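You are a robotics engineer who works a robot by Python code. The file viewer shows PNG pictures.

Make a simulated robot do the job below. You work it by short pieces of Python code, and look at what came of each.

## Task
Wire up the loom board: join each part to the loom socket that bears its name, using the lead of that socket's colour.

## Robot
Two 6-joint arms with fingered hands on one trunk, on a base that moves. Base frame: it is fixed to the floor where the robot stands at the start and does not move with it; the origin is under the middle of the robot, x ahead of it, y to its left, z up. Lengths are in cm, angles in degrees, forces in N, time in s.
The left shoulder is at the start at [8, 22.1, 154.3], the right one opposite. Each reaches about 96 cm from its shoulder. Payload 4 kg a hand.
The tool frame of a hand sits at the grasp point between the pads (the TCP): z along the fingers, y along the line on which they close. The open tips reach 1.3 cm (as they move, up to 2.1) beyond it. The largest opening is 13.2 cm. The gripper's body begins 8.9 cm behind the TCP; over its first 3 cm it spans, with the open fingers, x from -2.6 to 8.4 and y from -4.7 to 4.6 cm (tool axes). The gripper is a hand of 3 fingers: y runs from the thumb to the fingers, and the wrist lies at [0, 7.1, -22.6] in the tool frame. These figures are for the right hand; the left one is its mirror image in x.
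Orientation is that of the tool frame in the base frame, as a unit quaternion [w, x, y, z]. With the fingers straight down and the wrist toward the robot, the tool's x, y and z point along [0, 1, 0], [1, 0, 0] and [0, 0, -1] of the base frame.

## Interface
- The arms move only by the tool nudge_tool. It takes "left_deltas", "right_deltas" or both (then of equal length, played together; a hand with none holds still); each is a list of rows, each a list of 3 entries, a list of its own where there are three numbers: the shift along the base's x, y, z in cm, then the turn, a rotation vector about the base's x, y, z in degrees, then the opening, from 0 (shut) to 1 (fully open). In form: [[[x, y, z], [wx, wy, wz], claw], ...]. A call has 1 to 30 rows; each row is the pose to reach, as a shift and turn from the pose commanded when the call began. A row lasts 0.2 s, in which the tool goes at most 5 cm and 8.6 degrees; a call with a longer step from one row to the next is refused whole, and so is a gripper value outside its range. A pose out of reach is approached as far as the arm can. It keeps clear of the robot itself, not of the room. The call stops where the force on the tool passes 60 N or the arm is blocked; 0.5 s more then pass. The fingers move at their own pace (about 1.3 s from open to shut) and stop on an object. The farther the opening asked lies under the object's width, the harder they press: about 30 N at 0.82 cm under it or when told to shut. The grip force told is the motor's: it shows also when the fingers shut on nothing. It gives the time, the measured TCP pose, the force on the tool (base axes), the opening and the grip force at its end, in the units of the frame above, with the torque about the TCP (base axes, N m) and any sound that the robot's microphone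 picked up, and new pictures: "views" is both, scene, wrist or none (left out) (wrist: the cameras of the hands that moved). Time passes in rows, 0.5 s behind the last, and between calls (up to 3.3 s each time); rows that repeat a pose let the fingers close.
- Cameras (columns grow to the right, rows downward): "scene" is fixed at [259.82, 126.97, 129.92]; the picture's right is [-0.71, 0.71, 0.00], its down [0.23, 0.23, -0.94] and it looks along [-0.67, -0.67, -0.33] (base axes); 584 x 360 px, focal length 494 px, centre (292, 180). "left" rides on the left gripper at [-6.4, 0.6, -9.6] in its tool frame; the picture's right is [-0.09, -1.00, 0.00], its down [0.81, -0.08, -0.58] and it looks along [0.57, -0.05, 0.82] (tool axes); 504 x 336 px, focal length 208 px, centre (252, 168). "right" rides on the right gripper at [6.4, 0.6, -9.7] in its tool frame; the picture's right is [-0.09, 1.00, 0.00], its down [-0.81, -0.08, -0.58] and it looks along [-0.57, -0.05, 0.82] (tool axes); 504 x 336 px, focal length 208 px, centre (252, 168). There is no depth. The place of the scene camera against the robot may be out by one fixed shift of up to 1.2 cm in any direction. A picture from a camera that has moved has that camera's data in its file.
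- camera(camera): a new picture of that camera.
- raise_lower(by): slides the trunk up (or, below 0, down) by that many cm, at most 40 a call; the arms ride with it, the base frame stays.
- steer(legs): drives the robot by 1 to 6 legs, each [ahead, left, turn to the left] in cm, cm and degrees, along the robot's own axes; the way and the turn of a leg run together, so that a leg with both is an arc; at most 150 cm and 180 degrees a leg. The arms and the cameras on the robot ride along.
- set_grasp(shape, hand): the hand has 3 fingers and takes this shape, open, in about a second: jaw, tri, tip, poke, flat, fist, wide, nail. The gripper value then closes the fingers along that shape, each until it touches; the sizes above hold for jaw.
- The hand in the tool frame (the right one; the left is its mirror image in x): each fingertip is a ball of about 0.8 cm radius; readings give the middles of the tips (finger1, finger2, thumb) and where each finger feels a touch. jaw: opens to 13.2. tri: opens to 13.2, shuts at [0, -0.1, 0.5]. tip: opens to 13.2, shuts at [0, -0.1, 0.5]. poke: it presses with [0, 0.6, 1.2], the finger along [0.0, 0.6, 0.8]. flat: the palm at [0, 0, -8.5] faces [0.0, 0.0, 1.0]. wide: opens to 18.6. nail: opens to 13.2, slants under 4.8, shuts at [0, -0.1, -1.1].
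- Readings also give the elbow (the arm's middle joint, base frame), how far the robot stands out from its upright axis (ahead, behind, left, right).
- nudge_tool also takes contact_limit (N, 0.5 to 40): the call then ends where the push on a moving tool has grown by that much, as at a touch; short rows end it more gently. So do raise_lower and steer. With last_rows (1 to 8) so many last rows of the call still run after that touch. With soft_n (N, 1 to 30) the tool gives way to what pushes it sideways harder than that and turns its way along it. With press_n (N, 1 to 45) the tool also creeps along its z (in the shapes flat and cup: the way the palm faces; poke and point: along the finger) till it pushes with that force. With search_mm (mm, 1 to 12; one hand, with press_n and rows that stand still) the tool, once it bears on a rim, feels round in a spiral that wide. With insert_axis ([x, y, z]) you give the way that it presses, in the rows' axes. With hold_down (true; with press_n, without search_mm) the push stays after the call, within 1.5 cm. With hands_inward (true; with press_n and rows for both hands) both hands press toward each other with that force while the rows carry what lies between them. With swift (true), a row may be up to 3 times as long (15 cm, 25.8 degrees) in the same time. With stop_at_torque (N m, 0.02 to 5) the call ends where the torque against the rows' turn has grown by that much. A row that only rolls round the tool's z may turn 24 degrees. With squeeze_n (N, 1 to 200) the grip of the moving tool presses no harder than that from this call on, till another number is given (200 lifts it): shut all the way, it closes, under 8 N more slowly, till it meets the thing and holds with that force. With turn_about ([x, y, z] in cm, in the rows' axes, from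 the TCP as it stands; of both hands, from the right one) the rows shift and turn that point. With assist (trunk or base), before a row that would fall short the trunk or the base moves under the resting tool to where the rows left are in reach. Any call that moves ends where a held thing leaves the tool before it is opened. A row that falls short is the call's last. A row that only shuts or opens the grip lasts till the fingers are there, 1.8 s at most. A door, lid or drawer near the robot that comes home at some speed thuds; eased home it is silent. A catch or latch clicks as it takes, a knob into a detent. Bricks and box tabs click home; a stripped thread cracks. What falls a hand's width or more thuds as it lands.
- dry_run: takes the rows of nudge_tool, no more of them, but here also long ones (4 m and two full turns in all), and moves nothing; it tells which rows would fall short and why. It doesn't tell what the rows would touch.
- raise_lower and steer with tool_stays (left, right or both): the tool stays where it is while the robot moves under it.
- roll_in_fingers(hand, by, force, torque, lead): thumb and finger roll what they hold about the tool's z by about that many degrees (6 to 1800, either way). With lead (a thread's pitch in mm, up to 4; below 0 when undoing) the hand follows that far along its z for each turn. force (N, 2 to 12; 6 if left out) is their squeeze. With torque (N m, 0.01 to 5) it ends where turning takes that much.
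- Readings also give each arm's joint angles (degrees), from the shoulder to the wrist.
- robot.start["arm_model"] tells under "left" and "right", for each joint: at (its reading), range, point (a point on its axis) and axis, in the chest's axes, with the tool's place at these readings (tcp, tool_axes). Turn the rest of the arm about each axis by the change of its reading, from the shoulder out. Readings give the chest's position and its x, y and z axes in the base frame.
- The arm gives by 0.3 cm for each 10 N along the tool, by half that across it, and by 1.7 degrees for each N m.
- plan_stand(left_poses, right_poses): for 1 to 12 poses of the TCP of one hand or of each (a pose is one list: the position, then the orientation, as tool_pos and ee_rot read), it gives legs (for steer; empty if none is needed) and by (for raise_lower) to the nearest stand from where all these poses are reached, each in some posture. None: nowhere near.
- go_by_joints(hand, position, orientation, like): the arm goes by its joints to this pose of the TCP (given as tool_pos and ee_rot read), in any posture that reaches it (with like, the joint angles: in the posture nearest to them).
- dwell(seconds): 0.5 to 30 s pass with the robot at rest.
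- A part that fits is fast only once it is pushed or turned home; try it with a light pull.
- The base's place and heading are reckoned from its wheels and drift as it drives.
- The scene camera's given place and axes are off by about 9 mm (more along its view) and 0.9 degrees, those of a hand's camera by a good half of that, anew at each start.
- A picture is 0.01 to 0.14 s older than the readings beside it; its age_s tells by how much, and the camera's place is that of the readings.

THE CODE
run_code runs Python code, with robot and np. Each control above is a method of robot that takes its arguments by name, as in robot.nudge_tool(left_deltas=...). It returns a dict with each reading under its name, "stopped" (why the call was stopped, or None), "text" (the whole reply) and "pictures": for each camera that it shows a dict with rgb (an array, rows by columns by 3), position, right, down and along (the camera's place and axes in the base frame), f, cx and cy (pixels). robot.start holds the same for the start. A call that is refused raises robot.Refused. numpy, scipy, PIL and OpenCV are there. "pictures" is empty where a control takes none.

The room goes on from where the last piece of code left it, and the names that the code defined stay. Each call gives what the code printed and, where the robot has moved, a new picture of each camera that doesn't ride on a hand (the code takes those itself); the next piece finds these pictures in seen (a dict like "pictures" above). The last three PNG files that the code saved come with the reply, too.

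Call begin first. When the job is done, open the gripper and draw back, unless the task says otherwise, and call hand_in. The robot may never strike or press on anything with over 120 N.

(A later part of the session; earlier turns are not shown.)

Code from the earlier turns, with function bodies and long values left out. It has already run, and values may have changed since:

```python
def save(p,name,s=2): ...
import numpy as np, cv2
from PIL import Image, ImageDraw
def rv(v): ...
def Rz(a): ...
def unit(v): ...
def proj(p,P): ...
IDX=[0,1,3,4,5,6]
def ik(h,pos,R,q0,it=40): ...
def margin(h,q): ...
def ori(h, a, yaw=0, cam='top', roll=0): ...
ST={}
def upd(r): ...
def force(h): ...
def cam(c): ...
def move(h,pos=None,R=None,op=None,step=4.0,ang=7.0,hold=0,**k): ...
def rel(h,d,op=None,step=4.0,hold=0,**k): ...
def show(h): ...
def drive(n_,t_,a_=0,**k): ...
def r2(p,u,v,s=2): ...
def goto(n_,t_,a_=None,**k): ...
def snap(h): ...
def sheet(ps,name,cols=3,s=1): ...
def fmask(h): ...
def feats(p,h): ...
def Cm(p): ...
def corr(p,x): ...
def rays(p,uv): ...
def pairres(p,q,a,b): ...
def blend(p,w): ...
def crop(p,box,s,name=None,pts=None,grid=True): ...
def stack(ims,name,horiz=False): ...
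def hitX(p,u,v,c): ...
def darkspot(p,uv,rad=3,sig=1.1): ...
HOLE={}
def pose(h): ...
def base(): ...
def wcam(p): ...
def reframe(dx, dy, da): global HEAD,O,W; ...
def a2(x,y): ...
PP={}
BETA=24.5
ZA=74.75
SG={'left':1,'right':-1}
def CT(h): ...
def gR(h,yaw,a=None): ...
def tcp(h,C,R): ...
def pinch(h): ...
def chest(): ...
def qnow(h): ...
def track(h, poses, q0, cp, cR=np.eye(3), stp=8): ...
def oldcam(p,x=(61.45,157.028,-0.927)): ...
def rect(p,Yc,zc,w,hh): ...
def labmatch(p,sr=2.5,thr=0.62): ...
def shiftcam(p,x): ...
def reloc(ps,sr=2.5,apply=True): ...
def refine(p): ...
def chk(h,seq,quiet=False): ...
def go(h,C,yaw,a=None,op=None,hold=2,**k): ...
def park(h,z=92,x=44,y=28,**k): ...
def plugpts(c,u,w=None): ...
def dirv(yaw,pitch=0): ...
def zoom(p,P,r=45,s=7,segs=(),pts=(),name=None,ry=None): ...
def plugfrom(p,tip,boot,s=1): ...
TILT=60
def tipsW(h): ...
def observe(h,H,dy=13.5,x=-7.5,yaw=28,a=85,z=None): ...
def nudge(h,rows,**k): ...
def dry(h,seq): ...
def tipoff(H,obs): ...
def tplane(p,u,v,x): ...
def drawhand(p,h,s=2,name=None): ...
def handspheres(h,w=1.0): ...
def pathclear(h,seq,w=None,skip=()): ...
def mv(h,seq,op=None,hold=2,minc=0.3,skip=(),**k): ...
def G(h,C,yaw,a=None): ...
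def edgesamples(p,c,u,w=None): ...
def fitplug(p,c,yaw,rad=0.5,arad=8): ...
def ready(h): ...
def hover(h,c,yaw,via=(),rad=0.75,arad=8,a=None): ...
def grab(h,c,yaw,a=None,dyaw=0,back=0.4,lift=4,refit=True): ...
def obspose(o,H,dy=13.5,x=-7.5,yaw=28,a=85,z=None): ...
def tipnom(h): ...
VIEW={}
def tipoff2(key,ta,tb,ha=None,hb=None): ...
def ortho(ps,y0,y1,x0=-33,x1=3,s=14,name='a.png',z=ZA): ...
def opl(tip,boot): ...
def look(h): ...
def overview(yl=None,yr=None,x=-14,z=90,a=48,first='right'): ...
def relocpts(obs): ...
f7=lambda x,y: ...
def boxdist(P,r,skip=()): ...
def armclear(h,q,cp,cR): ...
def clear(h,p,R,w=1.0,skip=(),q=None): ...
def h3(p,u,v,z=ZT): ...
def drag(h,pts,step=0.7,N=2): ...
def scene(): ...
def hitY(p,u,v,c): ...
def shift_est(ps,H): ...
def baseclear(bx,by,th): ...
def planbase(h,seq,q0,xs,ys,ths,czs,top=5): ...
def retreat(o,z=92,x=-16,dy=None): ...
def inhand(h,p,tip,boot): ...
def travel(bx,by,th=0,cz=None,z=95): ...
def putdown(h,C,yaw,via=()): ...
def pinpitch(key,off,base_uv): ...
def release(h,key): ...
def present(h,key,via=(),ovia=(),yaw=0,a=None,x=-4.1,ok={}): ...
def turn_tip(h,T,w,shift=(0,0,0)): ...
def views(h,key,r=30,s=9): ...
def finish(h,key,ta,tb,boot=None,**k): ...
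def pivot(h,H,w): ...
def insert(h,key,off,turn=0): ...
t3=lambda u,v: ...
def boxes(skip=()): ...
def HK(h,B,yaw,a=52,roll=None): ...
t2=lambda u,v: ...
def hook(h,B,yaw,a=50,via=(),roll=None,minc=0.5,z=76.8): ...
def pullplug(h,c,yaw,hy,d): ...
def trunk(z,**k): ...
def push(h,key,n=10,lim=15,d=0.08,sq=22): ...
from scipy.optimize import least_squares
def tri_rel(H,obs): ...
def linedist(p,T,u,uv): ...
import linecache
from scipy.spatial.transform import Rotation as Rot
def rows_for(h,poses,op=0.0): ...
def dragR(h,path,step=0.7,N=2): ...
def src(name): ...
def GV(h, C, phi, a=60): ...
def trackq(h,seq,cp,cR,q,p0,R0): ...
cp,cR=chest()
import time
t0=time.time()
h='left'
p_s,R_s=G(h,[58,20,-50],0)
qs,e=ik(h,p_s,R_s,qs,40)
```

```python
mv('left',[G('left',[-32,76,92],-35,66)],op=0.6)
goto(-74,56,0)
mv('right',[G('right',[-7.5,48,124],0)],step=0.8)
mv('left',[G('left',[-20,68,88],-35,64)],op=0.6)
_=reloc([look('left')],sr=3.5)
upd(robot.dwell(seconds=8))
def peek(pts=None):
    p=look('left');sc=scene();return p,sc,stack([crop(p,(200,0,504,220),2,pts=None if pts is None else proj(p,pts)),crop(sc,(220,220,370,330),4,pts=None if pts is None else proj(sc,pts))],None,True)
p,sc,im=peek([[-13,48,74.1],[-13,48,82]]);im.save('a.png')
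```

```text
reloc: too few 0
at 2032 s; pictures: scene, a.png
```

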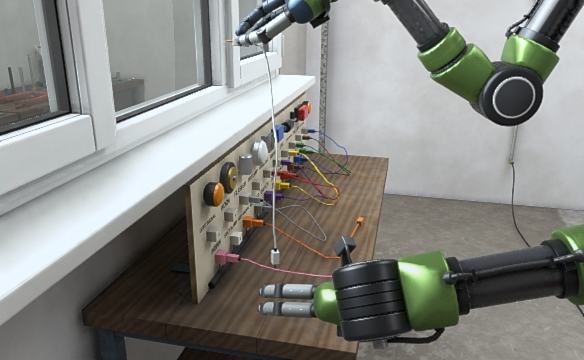

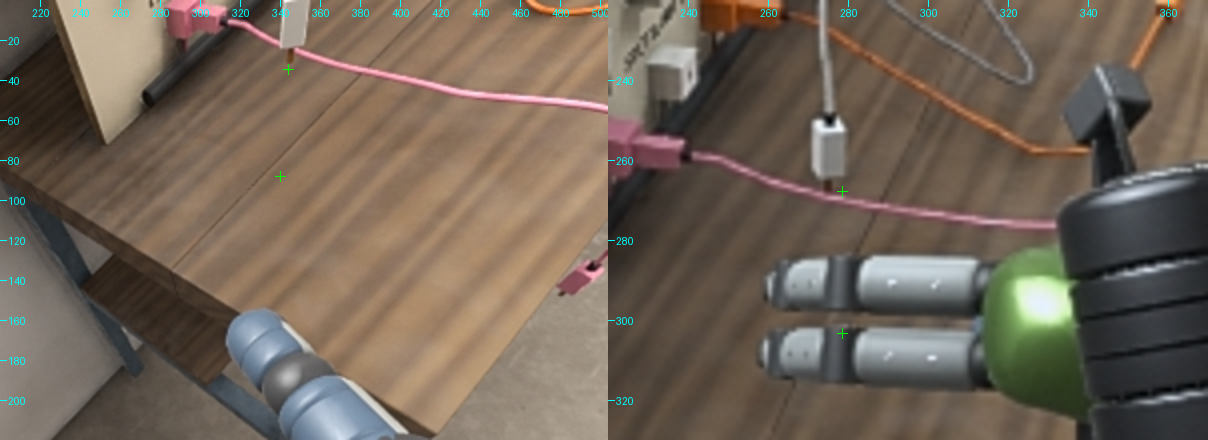

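```python
mv('right',[G('right',[-7,49.5,115.8],0)],step=0.6,hold=5)
p,sc,i1=peek([[-12.3,48.7,74.1]])
mv('right',[G('right',[-9.4,46.3,114.5],0)],step=0.5,hold=4)
p,sc,i2=peek([[-12.3,48.7,74.1]])
stack([i1,i2],'a.png',False)
```

```text
at 2039 s; pictures: scene, a.png
```

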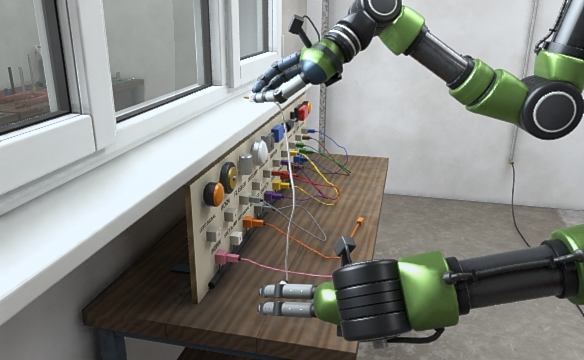

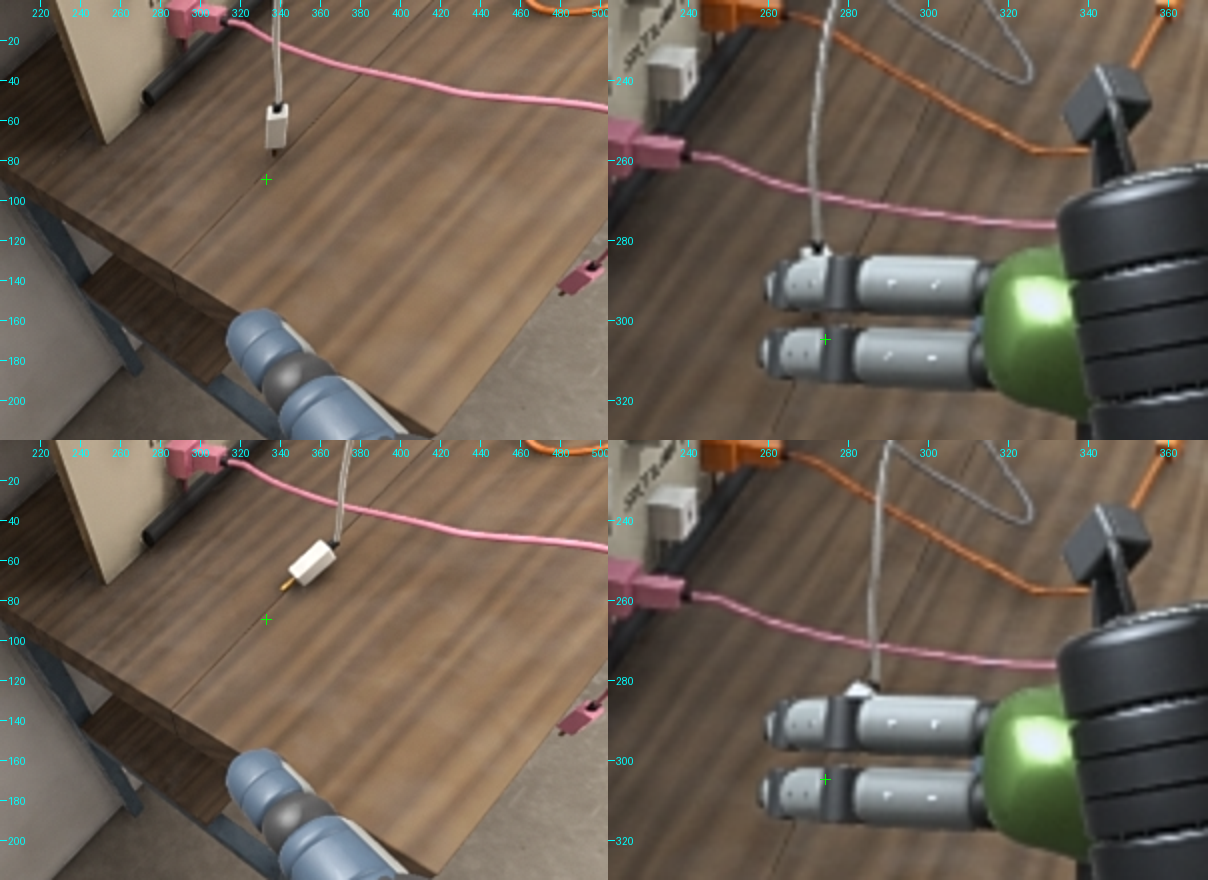

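```python
mv('right',[G('right',[-12.2,45.5,112.5],0)],step=0.5,hold=4)
p,sc,i1=peek()
mv('right',[G('right',[-14.5,42,109],0)],step=0.5,hold=4)
p,sc,i2=peek()
stack([i1,i2],'a.png',False)
```

```text
at 2046 s; pictures: scene, a.png
```

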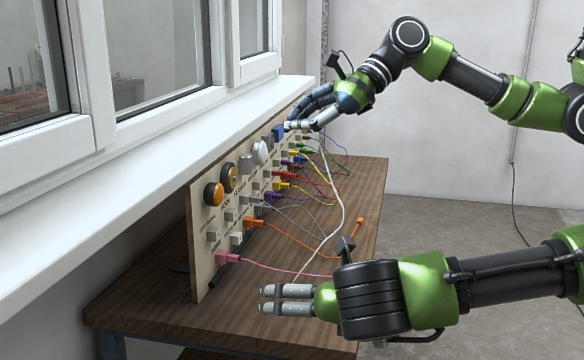

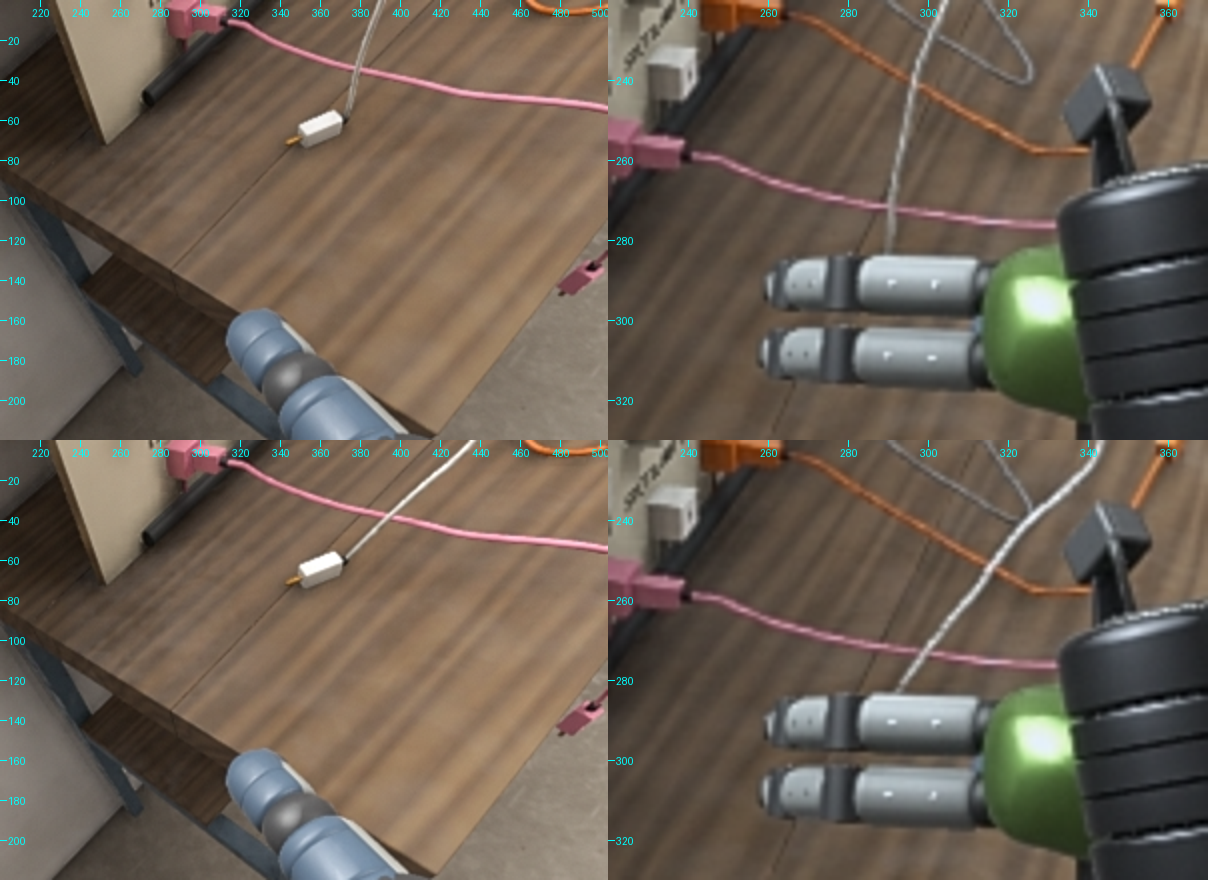

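```python
mv('right',[G('right',[-15,35,102],0)],step=0.8,hold=3)
p,sc,i1=peek()
trunk(135,tool_stays='both')
mv('right',[G('right',[-14,31,93],0),G('right',[-12,32,85],0)],step=0.8,hold=3)
p,sc,i2=peek()
stack([i1,i2],'a.png',False)
p=look('right');save(p,'b.png',2)
```

```text
at 2058 s; pictures: scene, a.png, b.png
```

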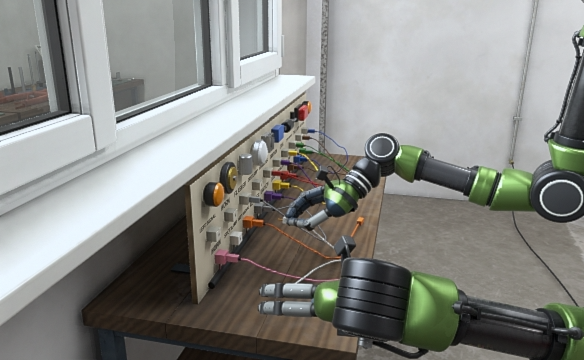

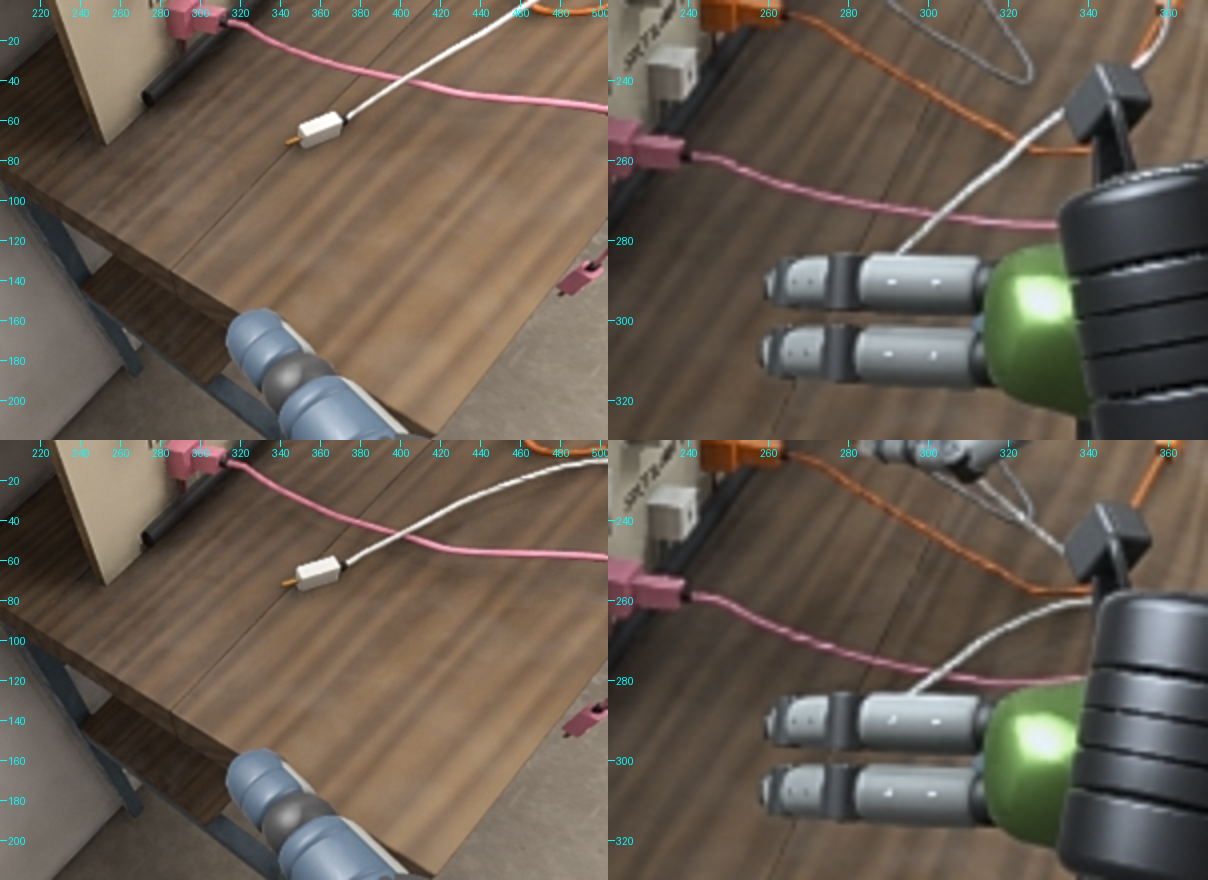

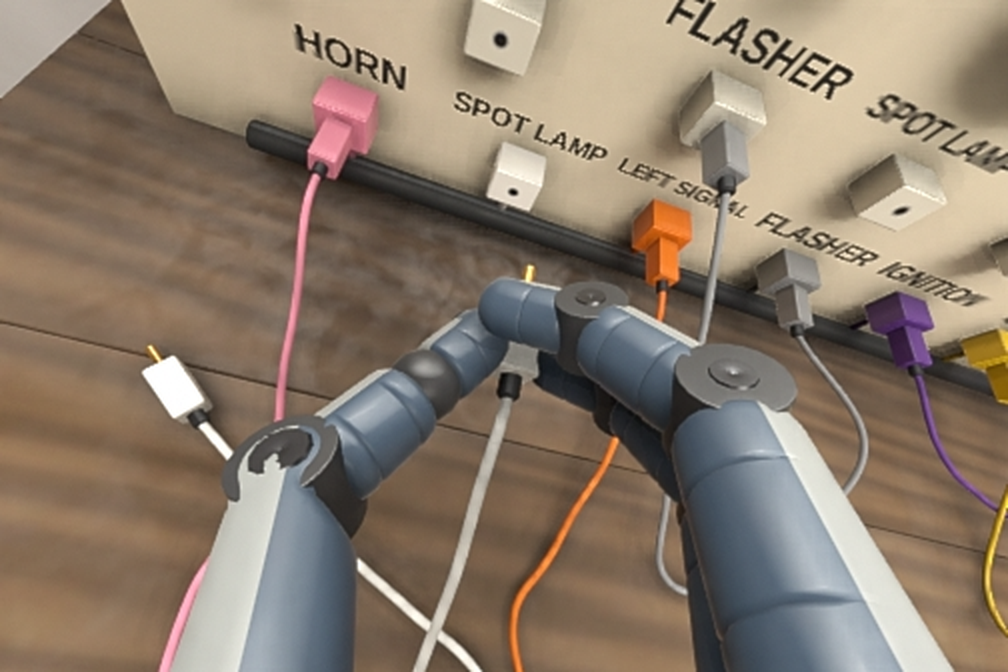

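```python
goto(-73,51,0,tool_stays='right')
present('right','L1',x=-4.3,ok=dict(z=84))
a,b=VIEW['a'],VIEW['b']
H=HOLE['L1'];u=proj(b,H)
stack([crop(a,(235,112,290,212),7),crop(b,(int(u[0])-10,int(u[1])-12,int(u[0])+35,int(u[1])+30),15)],'b.png',True)
```

```text
shift 10 [ 0.01 -0.07]
grip 15.0
nominal tip-hole [-1.58 -0.37  0.17] pred own [[258.5, 119.1], [261.0, 138.4], [249.3, 204.1]] other [[317.0, 136.2], [328.9, 141.2]]
a hole (array([259.4, 119.6]), np.float64(0.83)) b hole (array([317.4, 136.1]), np.float64(0.37))
at 2065 s; pictures: scene, a.png, b.png
```

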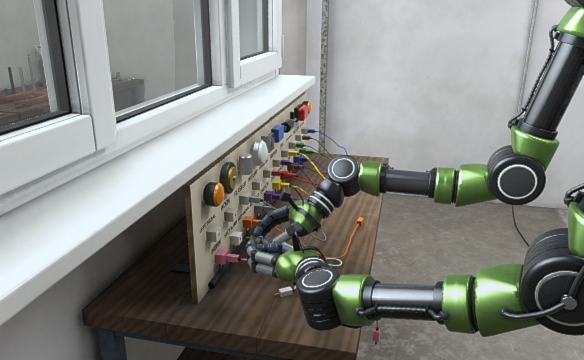

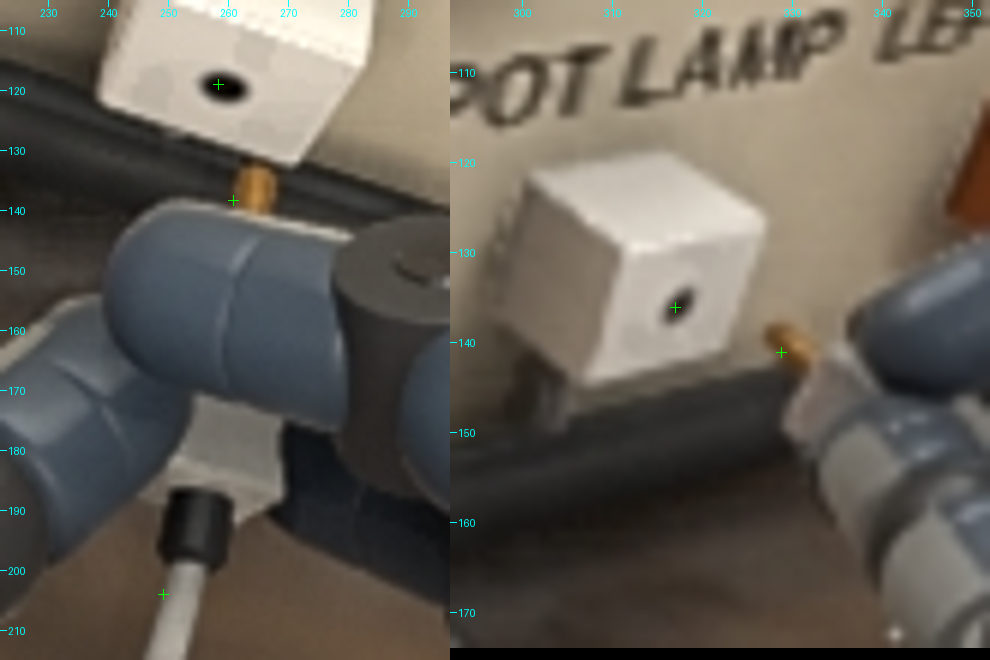

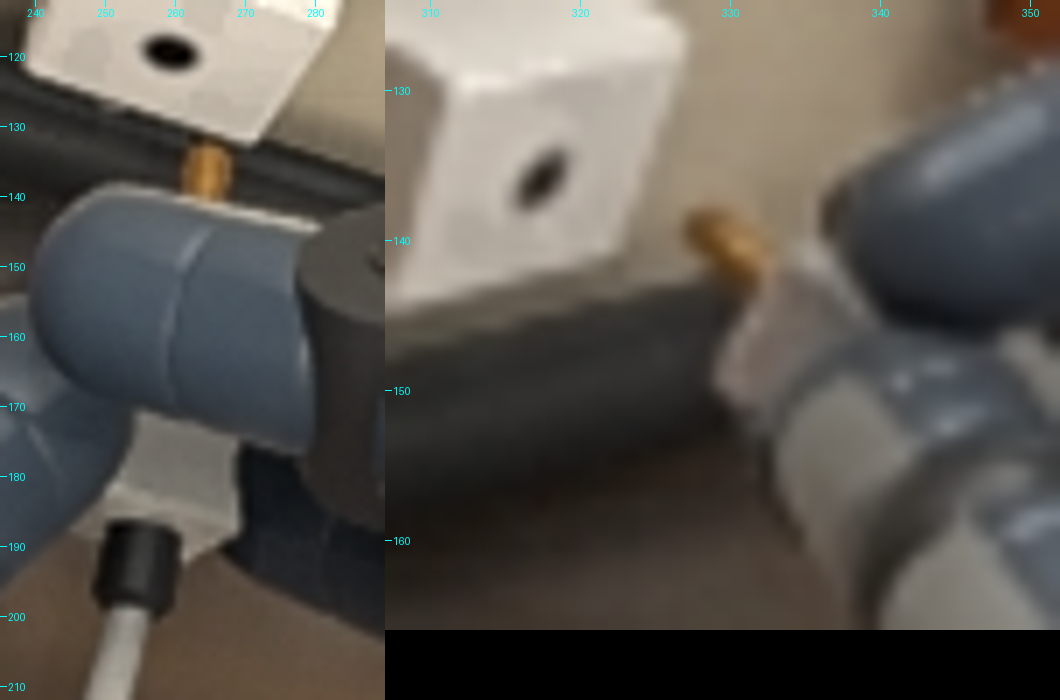

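```python
def posefit(key,ta,tb,boot,pinb=None,draw=True):
    H=HOLE[key];a,b=VIEW['a'],VIEW['b']
    pr=lambda p,P:proj(p,P)+p['hole']-proj(p,H)
    U=lambda x:Rz(x[3])@rv([0,-x[4],0])@np.array([1,0,0])
    def f(x):
        T=H+x[:3];u=U(x);r=np.r_[pr(a,T)-ta,pr(b,T)-tb,(pr(a,T-4.35*u)-boot)*0.7,x[4]/25]
        if pinb is not None:
            q=pr(b,np.array([T,T-2*u]));e=unit(q[1]-q[0]);w=np.array(pinb)-q[0];r=np.r_[r,2*(e[0]*w[1]-e[1]*w[0])]
        return r
    s=least_squares(f,[-1.3,0,0,0,0]);print('off,yaw,pitch',s.x.round(2),'res',s.fun.round(1))
    T=H+s.x[:3];u=U(s.x)
    stack([zoom(a,T-2*u,r=45,s=6,segs=plugpts(T-2.5*u,u)),zoom(b,T-1.5*u,r=25,s=11,segs=plugpts(T-2.5*u,u))],'a.png',True)
    return s.x
x=posefit('L1',(264.8,133.6),(328.3,138.9),(253.6,198.3),(332,142.2))
```

```text
off,yaw,pitch [-1.18 -0.48  0.24  0.73  3.38] res [ 0.   0.3 -0.6 -0.2 -0.   0.1  0.1  0.2]
at 2065 s; pictures: a.png
```

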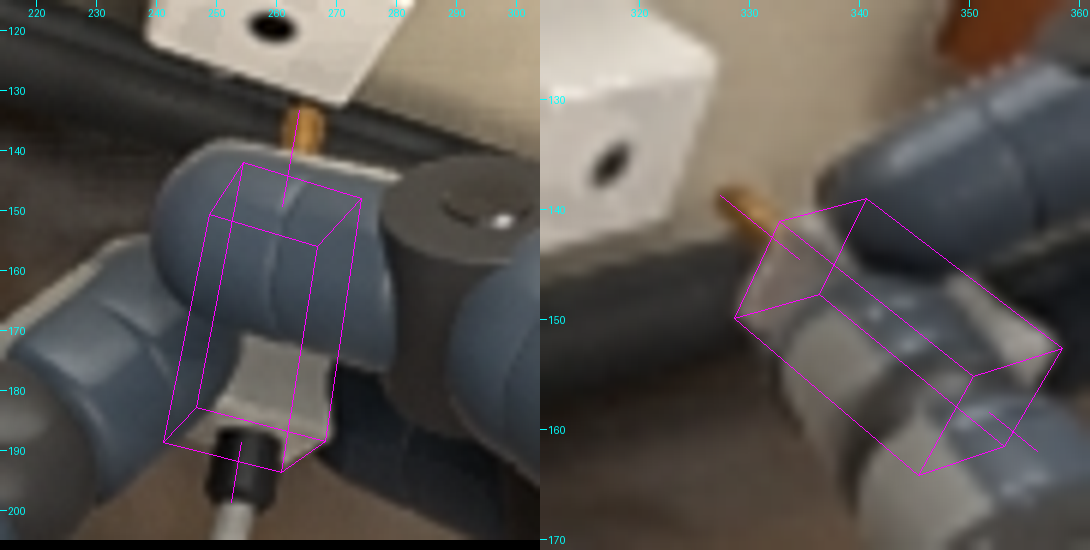

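```python
H=HOLE['L1']
turn_tip('right',H+x[:3],[0,3,0],shift=[-0.55-x[0],-x[1],-x[2]])
def views2(h,key):
    views(h,key);a,b=VIEW['a'],VIEW['b'];u=proj(b,HOLE[key]).astype(int);u0=235 if h=='right' else 214
    sg=1 if h=='right' else -1
    stack([crop(a,(u0,112,u0+55,215),7),crop(b,(u[0]-22+sg*12,u[1]-12,u[0]+22+sg*12,u[1]+30),15)],'a.png',True)
views2('right','L1')
```

```text
nominal tip-hole [-0.95  0.04 -0.24] pred own [[265.3, 124.9], [261.3, 138.9], [249.1, 205.4]] other [[317.2, 136.1], [321.8, 142.0]]
a hole (array([266.4, 125.6]), np.float64(0.74)) b hole (array([317.6, 136.1]), np.float64(0.39))
at 2067 s; pictures: scene, a.png
```

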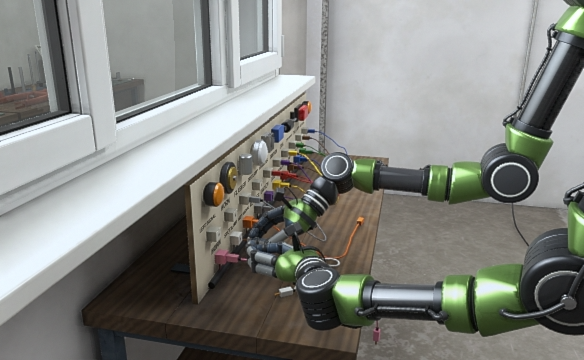

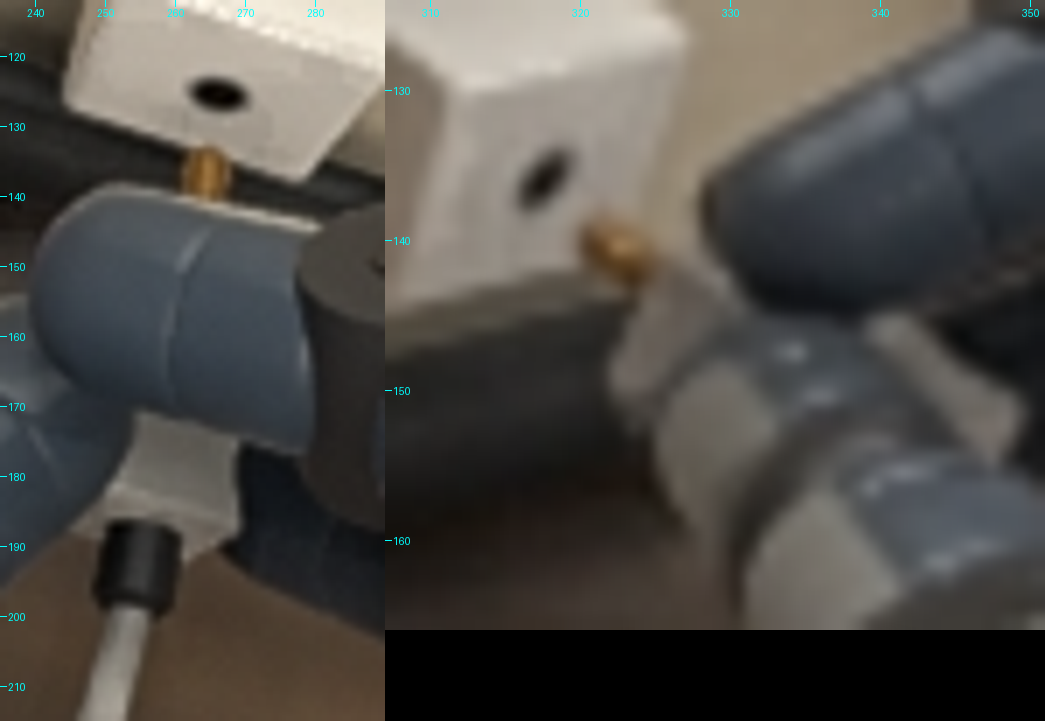

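```python
finish('right','L1',(264.8,134.0),(321.0,139.3),boot=(253.6,198.3))
```

```text
tip-hole [-0.61 -0.02 -0.08] [0.01, 0.01]
yaw 0.3 len 4.31
depth 0.69 F [-2.3  0.4  1.1] heard None stop True
depth 1.27 F [-9.6 -1.6  0.9] heard snap stop False
pull [ 4.1 -1.   0. ] moved -0.12
at 2079 s; pictures: scene, b.png
```

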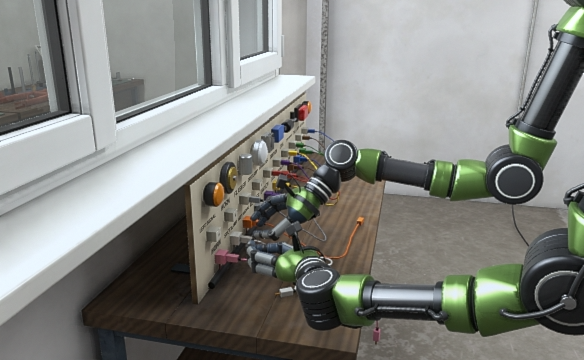

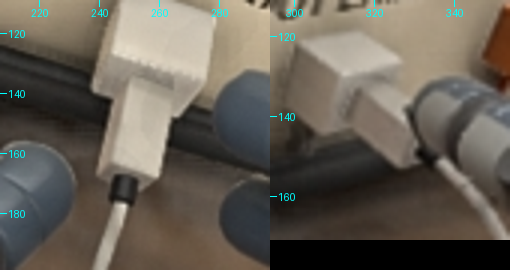

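```python
retreat('left',z=95);retreat('right',z=95)
goto(-78,34,0)
mv('right',[G('right',[-22,16,94],0,42)],op=0.7)
mv('left',[G('left',[-22,52,94],0,42)],op=0.7)
pl,pr=look('left'),look('right')
stack([Image.fromarray(pl['rgb']).resize((756,504)),Image.fromarray(pr['rgb']).resize((756,504))],'b.png',True)
ortho([pl,pr],-5,60,s=15)
```

```text
at 2090 s; pictures: scene, b.png, a.png
```

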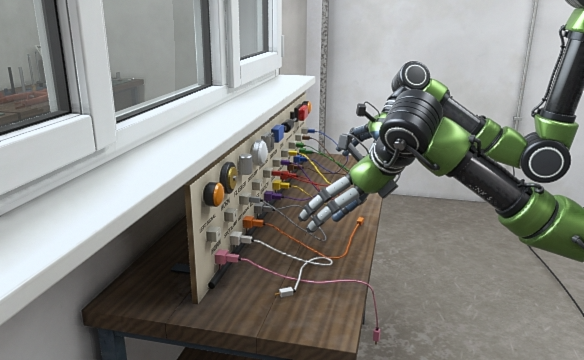

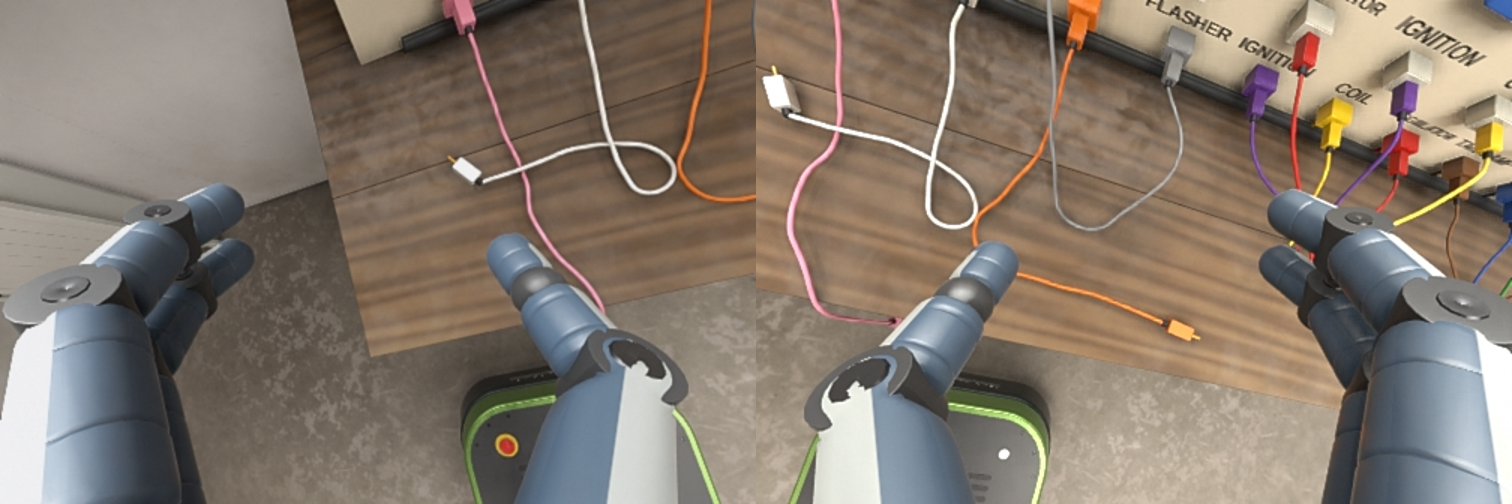

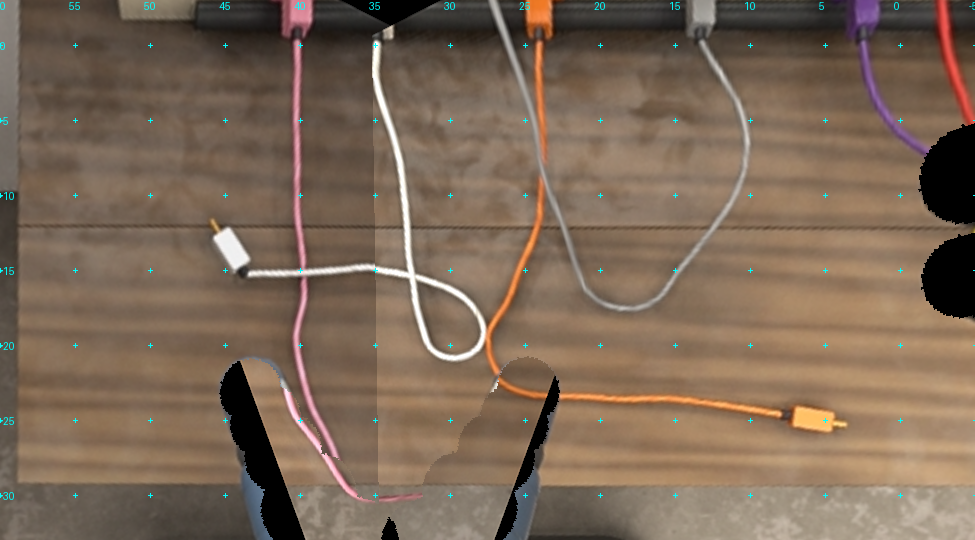

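```python
mv('left',[G('left',[-24,66,95],0)],op=0.3)
mv('right',[G('right',[-24,20,94],0)],op=0.3)
goto(-75,44,0);trunk(128,tool_stays='both')
p,c,yw=hover('right',np.array([-13.6,44.7,ZA]),33,via=[G('right',[-17,42,88],33)],arad=10)
zoom(p,c,segs=plugpts(c,dirv(yw)),r=60,s=6).save('a.png')
```

```text
fit [-13.91  44.63] 32.3 moved [-0.31 -0.07] -0.7 score 3.08
at 2100 s; pictures: scene, a.png
```

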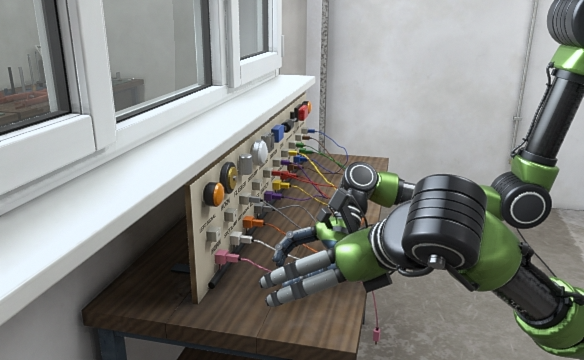

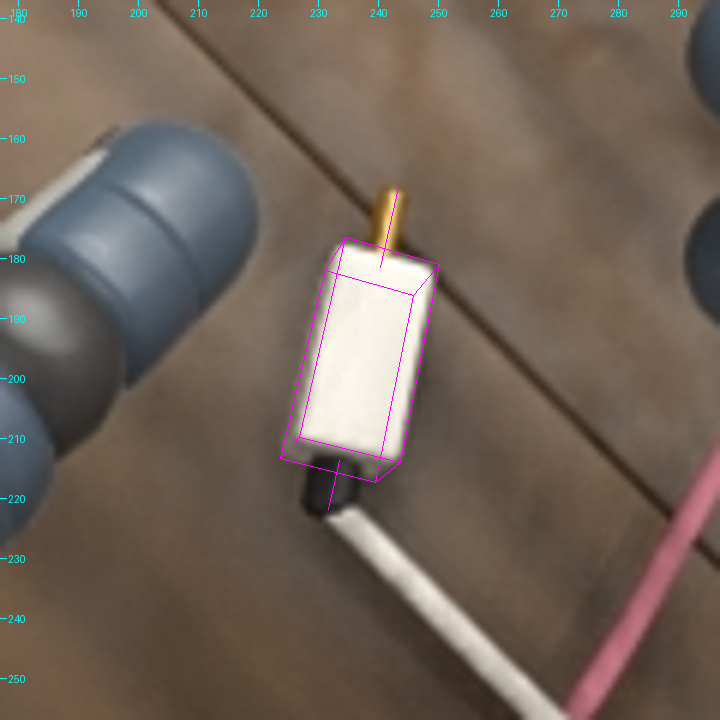

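```python
grab('right',c,yw,back=0.45,lift=4)
```

```text
fit [-13.87  44.72] 31.9 moved [0.04 0.09] -0.4 score 2.83
touch z 75.21 74.97 w 0.43 g 14.8 [None, [-0.84, 0.8, 0.53], [-0.24, -0.34, 0.43]] [[1.27, 0.0, 0.13], [-1.15, 1.22, 0.49], [0.02, -0.92, 0.32]]
at 2111 s; pictures: scene, a.png
```

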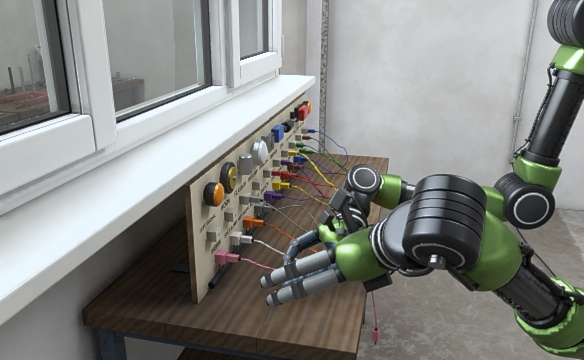

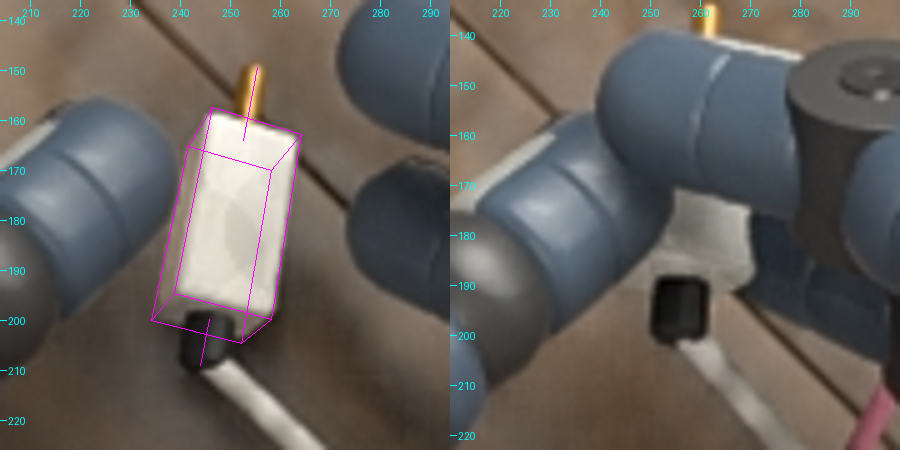

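```python
mv('right',[G('right',[-21,42,79.5],20),G('right',[-27,34,80.5],5),G('right',[-27,24,83],0),G('right',[-20,17,88],0)],step=1.5)
p=look('right');save(p,'a.png',2)
trunk(138,tool_stays='both')
goto(-73,33,0,tool_stays='right')
print(force('right'),ST['right_width'])
```

```text
[ 0.291 -0.957  0.4  ] 0.47
at 2126 s; pictures: scene, a.png
```

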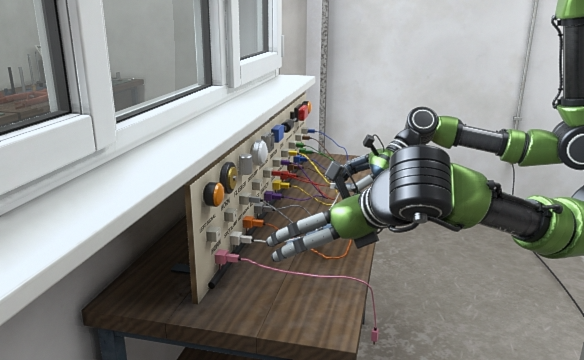

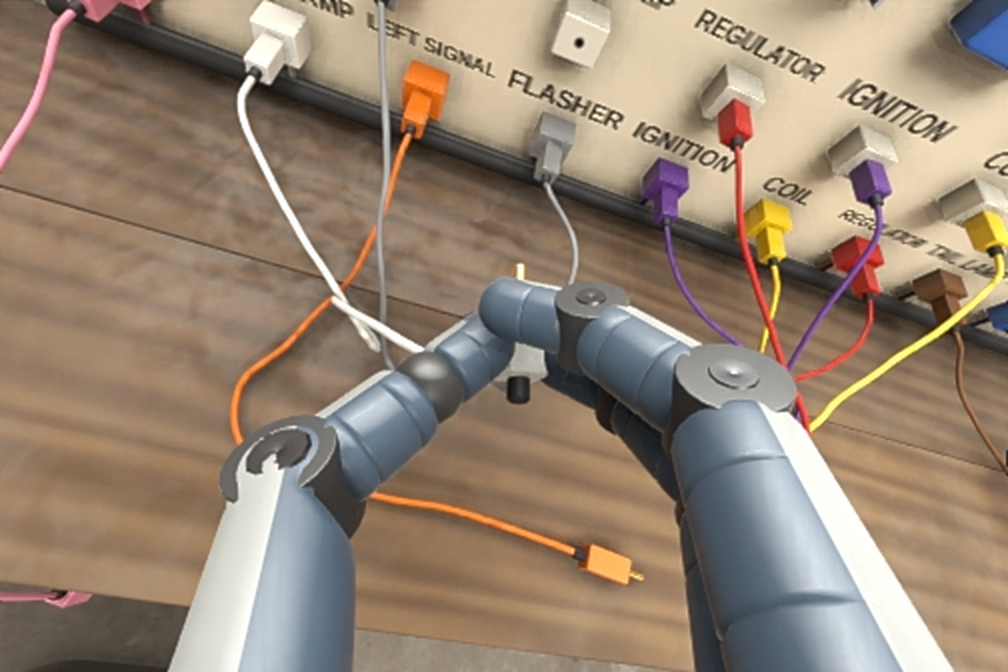

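```python
present('right','U3',x=-4.3,ok=dict(z=94,x=-7.5,dy=14,a=85))
views2('right','U3')
```

```text
shift 12 [-0.06  0.41]
grip 15.3
nominal tip-hole [-1.58 -0.05  0.04] pred own [[263.4, 119.4], [260.9, 138.4], [248.8, 204.9]] other [[310.5, 155.8], [319.0, 162.6]]
a hole (array([264.4, 119.9]), np.float64(0.74)) b hole (array([310.9, 155.9]), np.float64(0.3)) 
nominal tip-hole [-1.58 -0.05  0.04] pred own [[263.4, 119.4], [260.9, 138.4], [248.8, 204.9]] other [[310.5, 155.8], [319.0, 162.6]]
a hole (array([264.4, 119.9]), np.float64(0.73)) b hole (array([310.9, 155.9]), np.float64(0.3))
at 2131 s; pictures: scene, a.png
```

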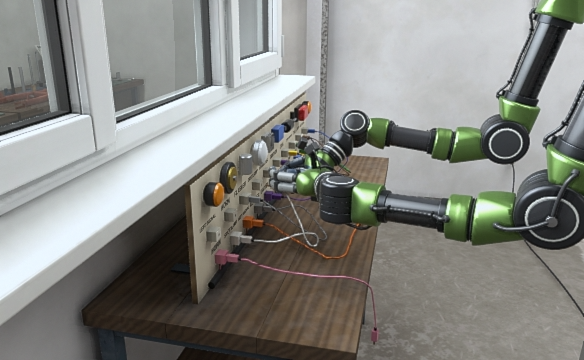

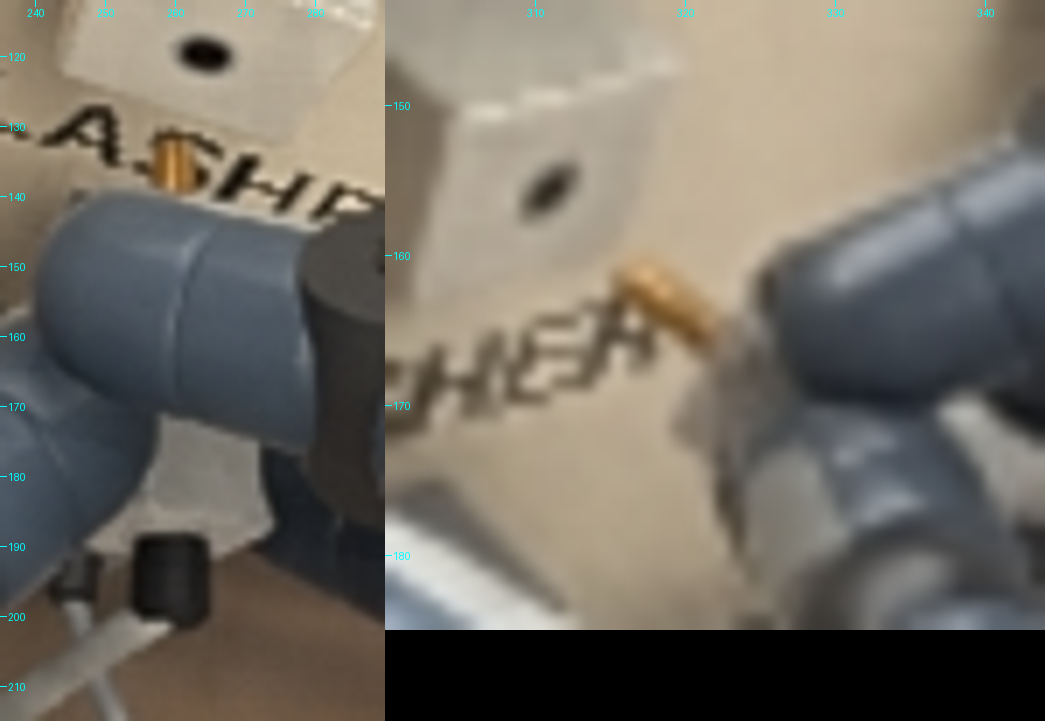

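```python
x=posefit('U3',(260,132.6),(316.4,161.4),(259.5,200),(321.5,165.2))
Image.open('a.png').save('b.png')
H=HOLE['U3']
turn_tip('right',H+x[:3],[0,float(np.clip(x[4]*0.8,-5,5)),-x[3]],shift=[-0.55-x[0],-x[1],-x[2]])
views2('right','U3')
```

```text
off,yaw,pitch [-1.18  0.14  0.06  9.98  3.44] res [-0.   0.2 -0.3 -0.3 -0.   0.   0.1  0. ]
nominal tip-hole [-1.1   0.05 -0.19] pred own [[262.3, 123.8], [260.6, 140.0], [260.7, 208.7]] other [[310.5, 155.7], [315.4, 162.0]]
a hole (array([263.1, 124.1]), np.float64(0.62)) b hole (array([310.9, 155.9]), np.float64(0.31))
at 2133 s; pictures: scene, b.png, a.png
```

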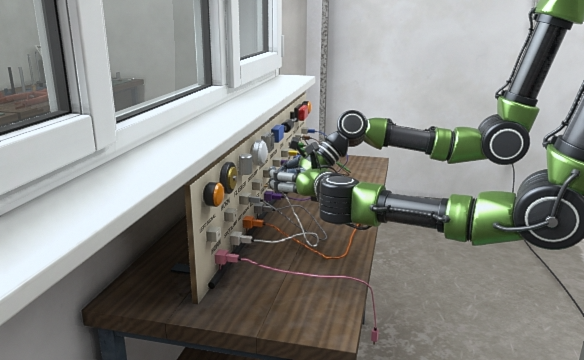

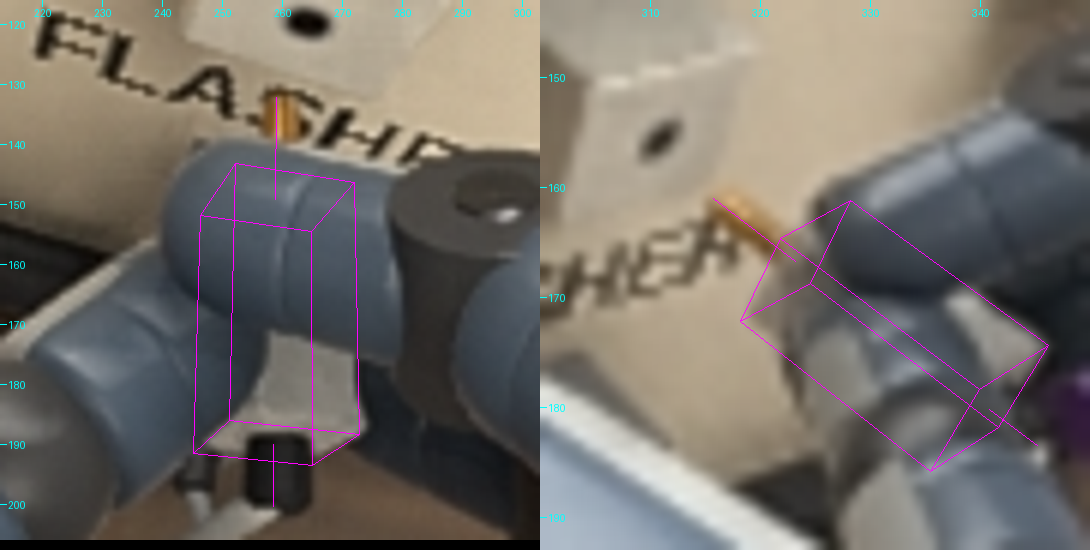

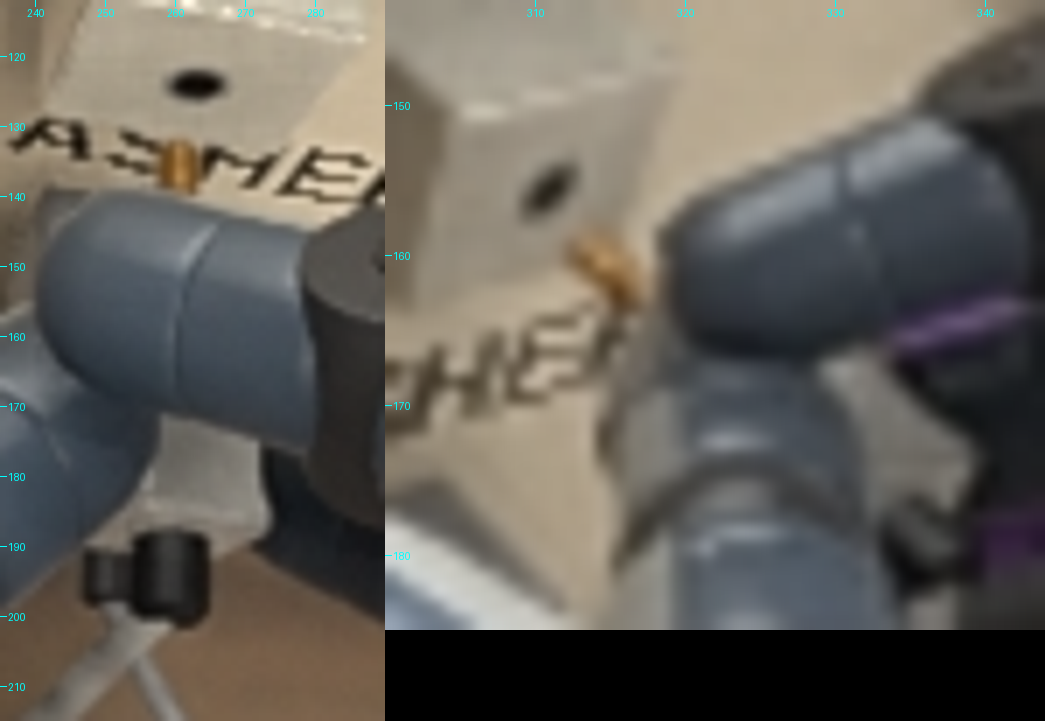

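```python
finish('right','U3',(260.6,133.0),(313.6,159.6),boot=(259.3,200))
```

```text
tip-hole [-0.72  0.16 -0.02] [0.02, 0.02]
yaw -1.0 len 4.33
depth 0.66 F [-3.5  0.1  0.2] heard None stop True
depth 1.29 F [-8.1 -0.5  0.7] heard snap stop False
pull [ 2.2 -0.9 -0.8] moved -0.06
at 2145 s; pictures: scene, b.png
```

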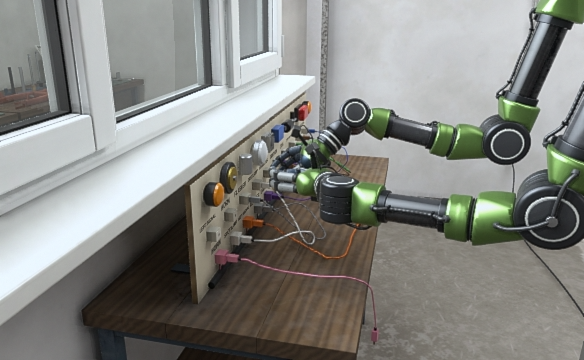

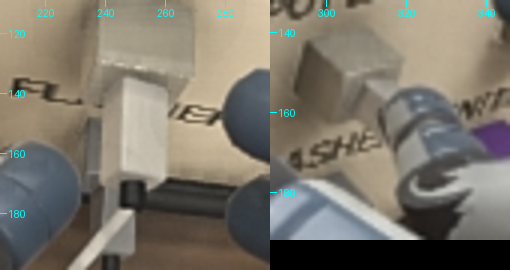

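```python
retreat('left',z=97);retreat('right',z=97)
goto(-92,12,0);trunk(132,tool_stays='both')
print(base(),pinch('left'),pinch('right'))
_=reloc([look('left'),look('right')],sr=3.5)
mv('left',[G('left',[-42,44,85],0,60),G('left',[-42,44,68],-25,70)],op=0.6)
mv('right',[G('right',[-42,8,85],20,65),(np.array([-38,20,66.]),ori('right',80,55))],op=0.6)
pl,pr=look('left'),look('right')
stack([crop(pl,(0,0,504,336),2),crop(pr,(0,0,504,336),2)],'a.png',False)
```

```text
[-91.653  12.24    0.203] [-34.927  38.615  96.832] [-35.137 -13.681  97.48 ]
reloc: too few 1
DRY right hand would fall short: row 2 (row 2: the arm is stretched; short by 1.1 cm and 2.0 degrees; the last pose is in reach with the trunk moved by -10.0 cm; with assist the robot looks for a place from which the rows are in reach)
Traceback (most recent call last):
  File "code219", line 6, in <module>
    mv('right',[G('right',[-42,8,85],20,65),(np.array([-38,20,66.]),ori('right',80,55))],op=0.6)
    ~~^^^^^^^^^^^^^^^^^^^^^^^^^^^^^^^^^^^^^^^^^^^^^^^^^^^^^^^^^^^^^^^^^^^^^^^^^^^^^^^^^^^^^^^^^^
AssertionError: dry
at 2157 s; pictures: scene
```

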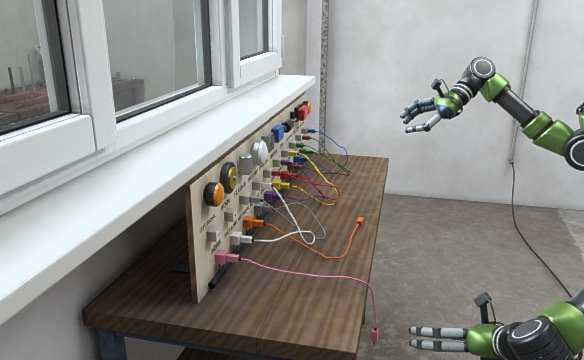

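```python
trunk(126,tool_stays='both')
mv('right',[G('right',[-42,8,85],20,65),(np.array([-39,18,67.]),ori('right',76,55))],op=0.6)
pl,pr=look('left'),look('right')
stack([crop(pl,(0,0,504,336),2),crop(pr,(0,0,504,336),2)],'a.png',False)
```

```text
at 2163 s; pictures: scene, a.png
```

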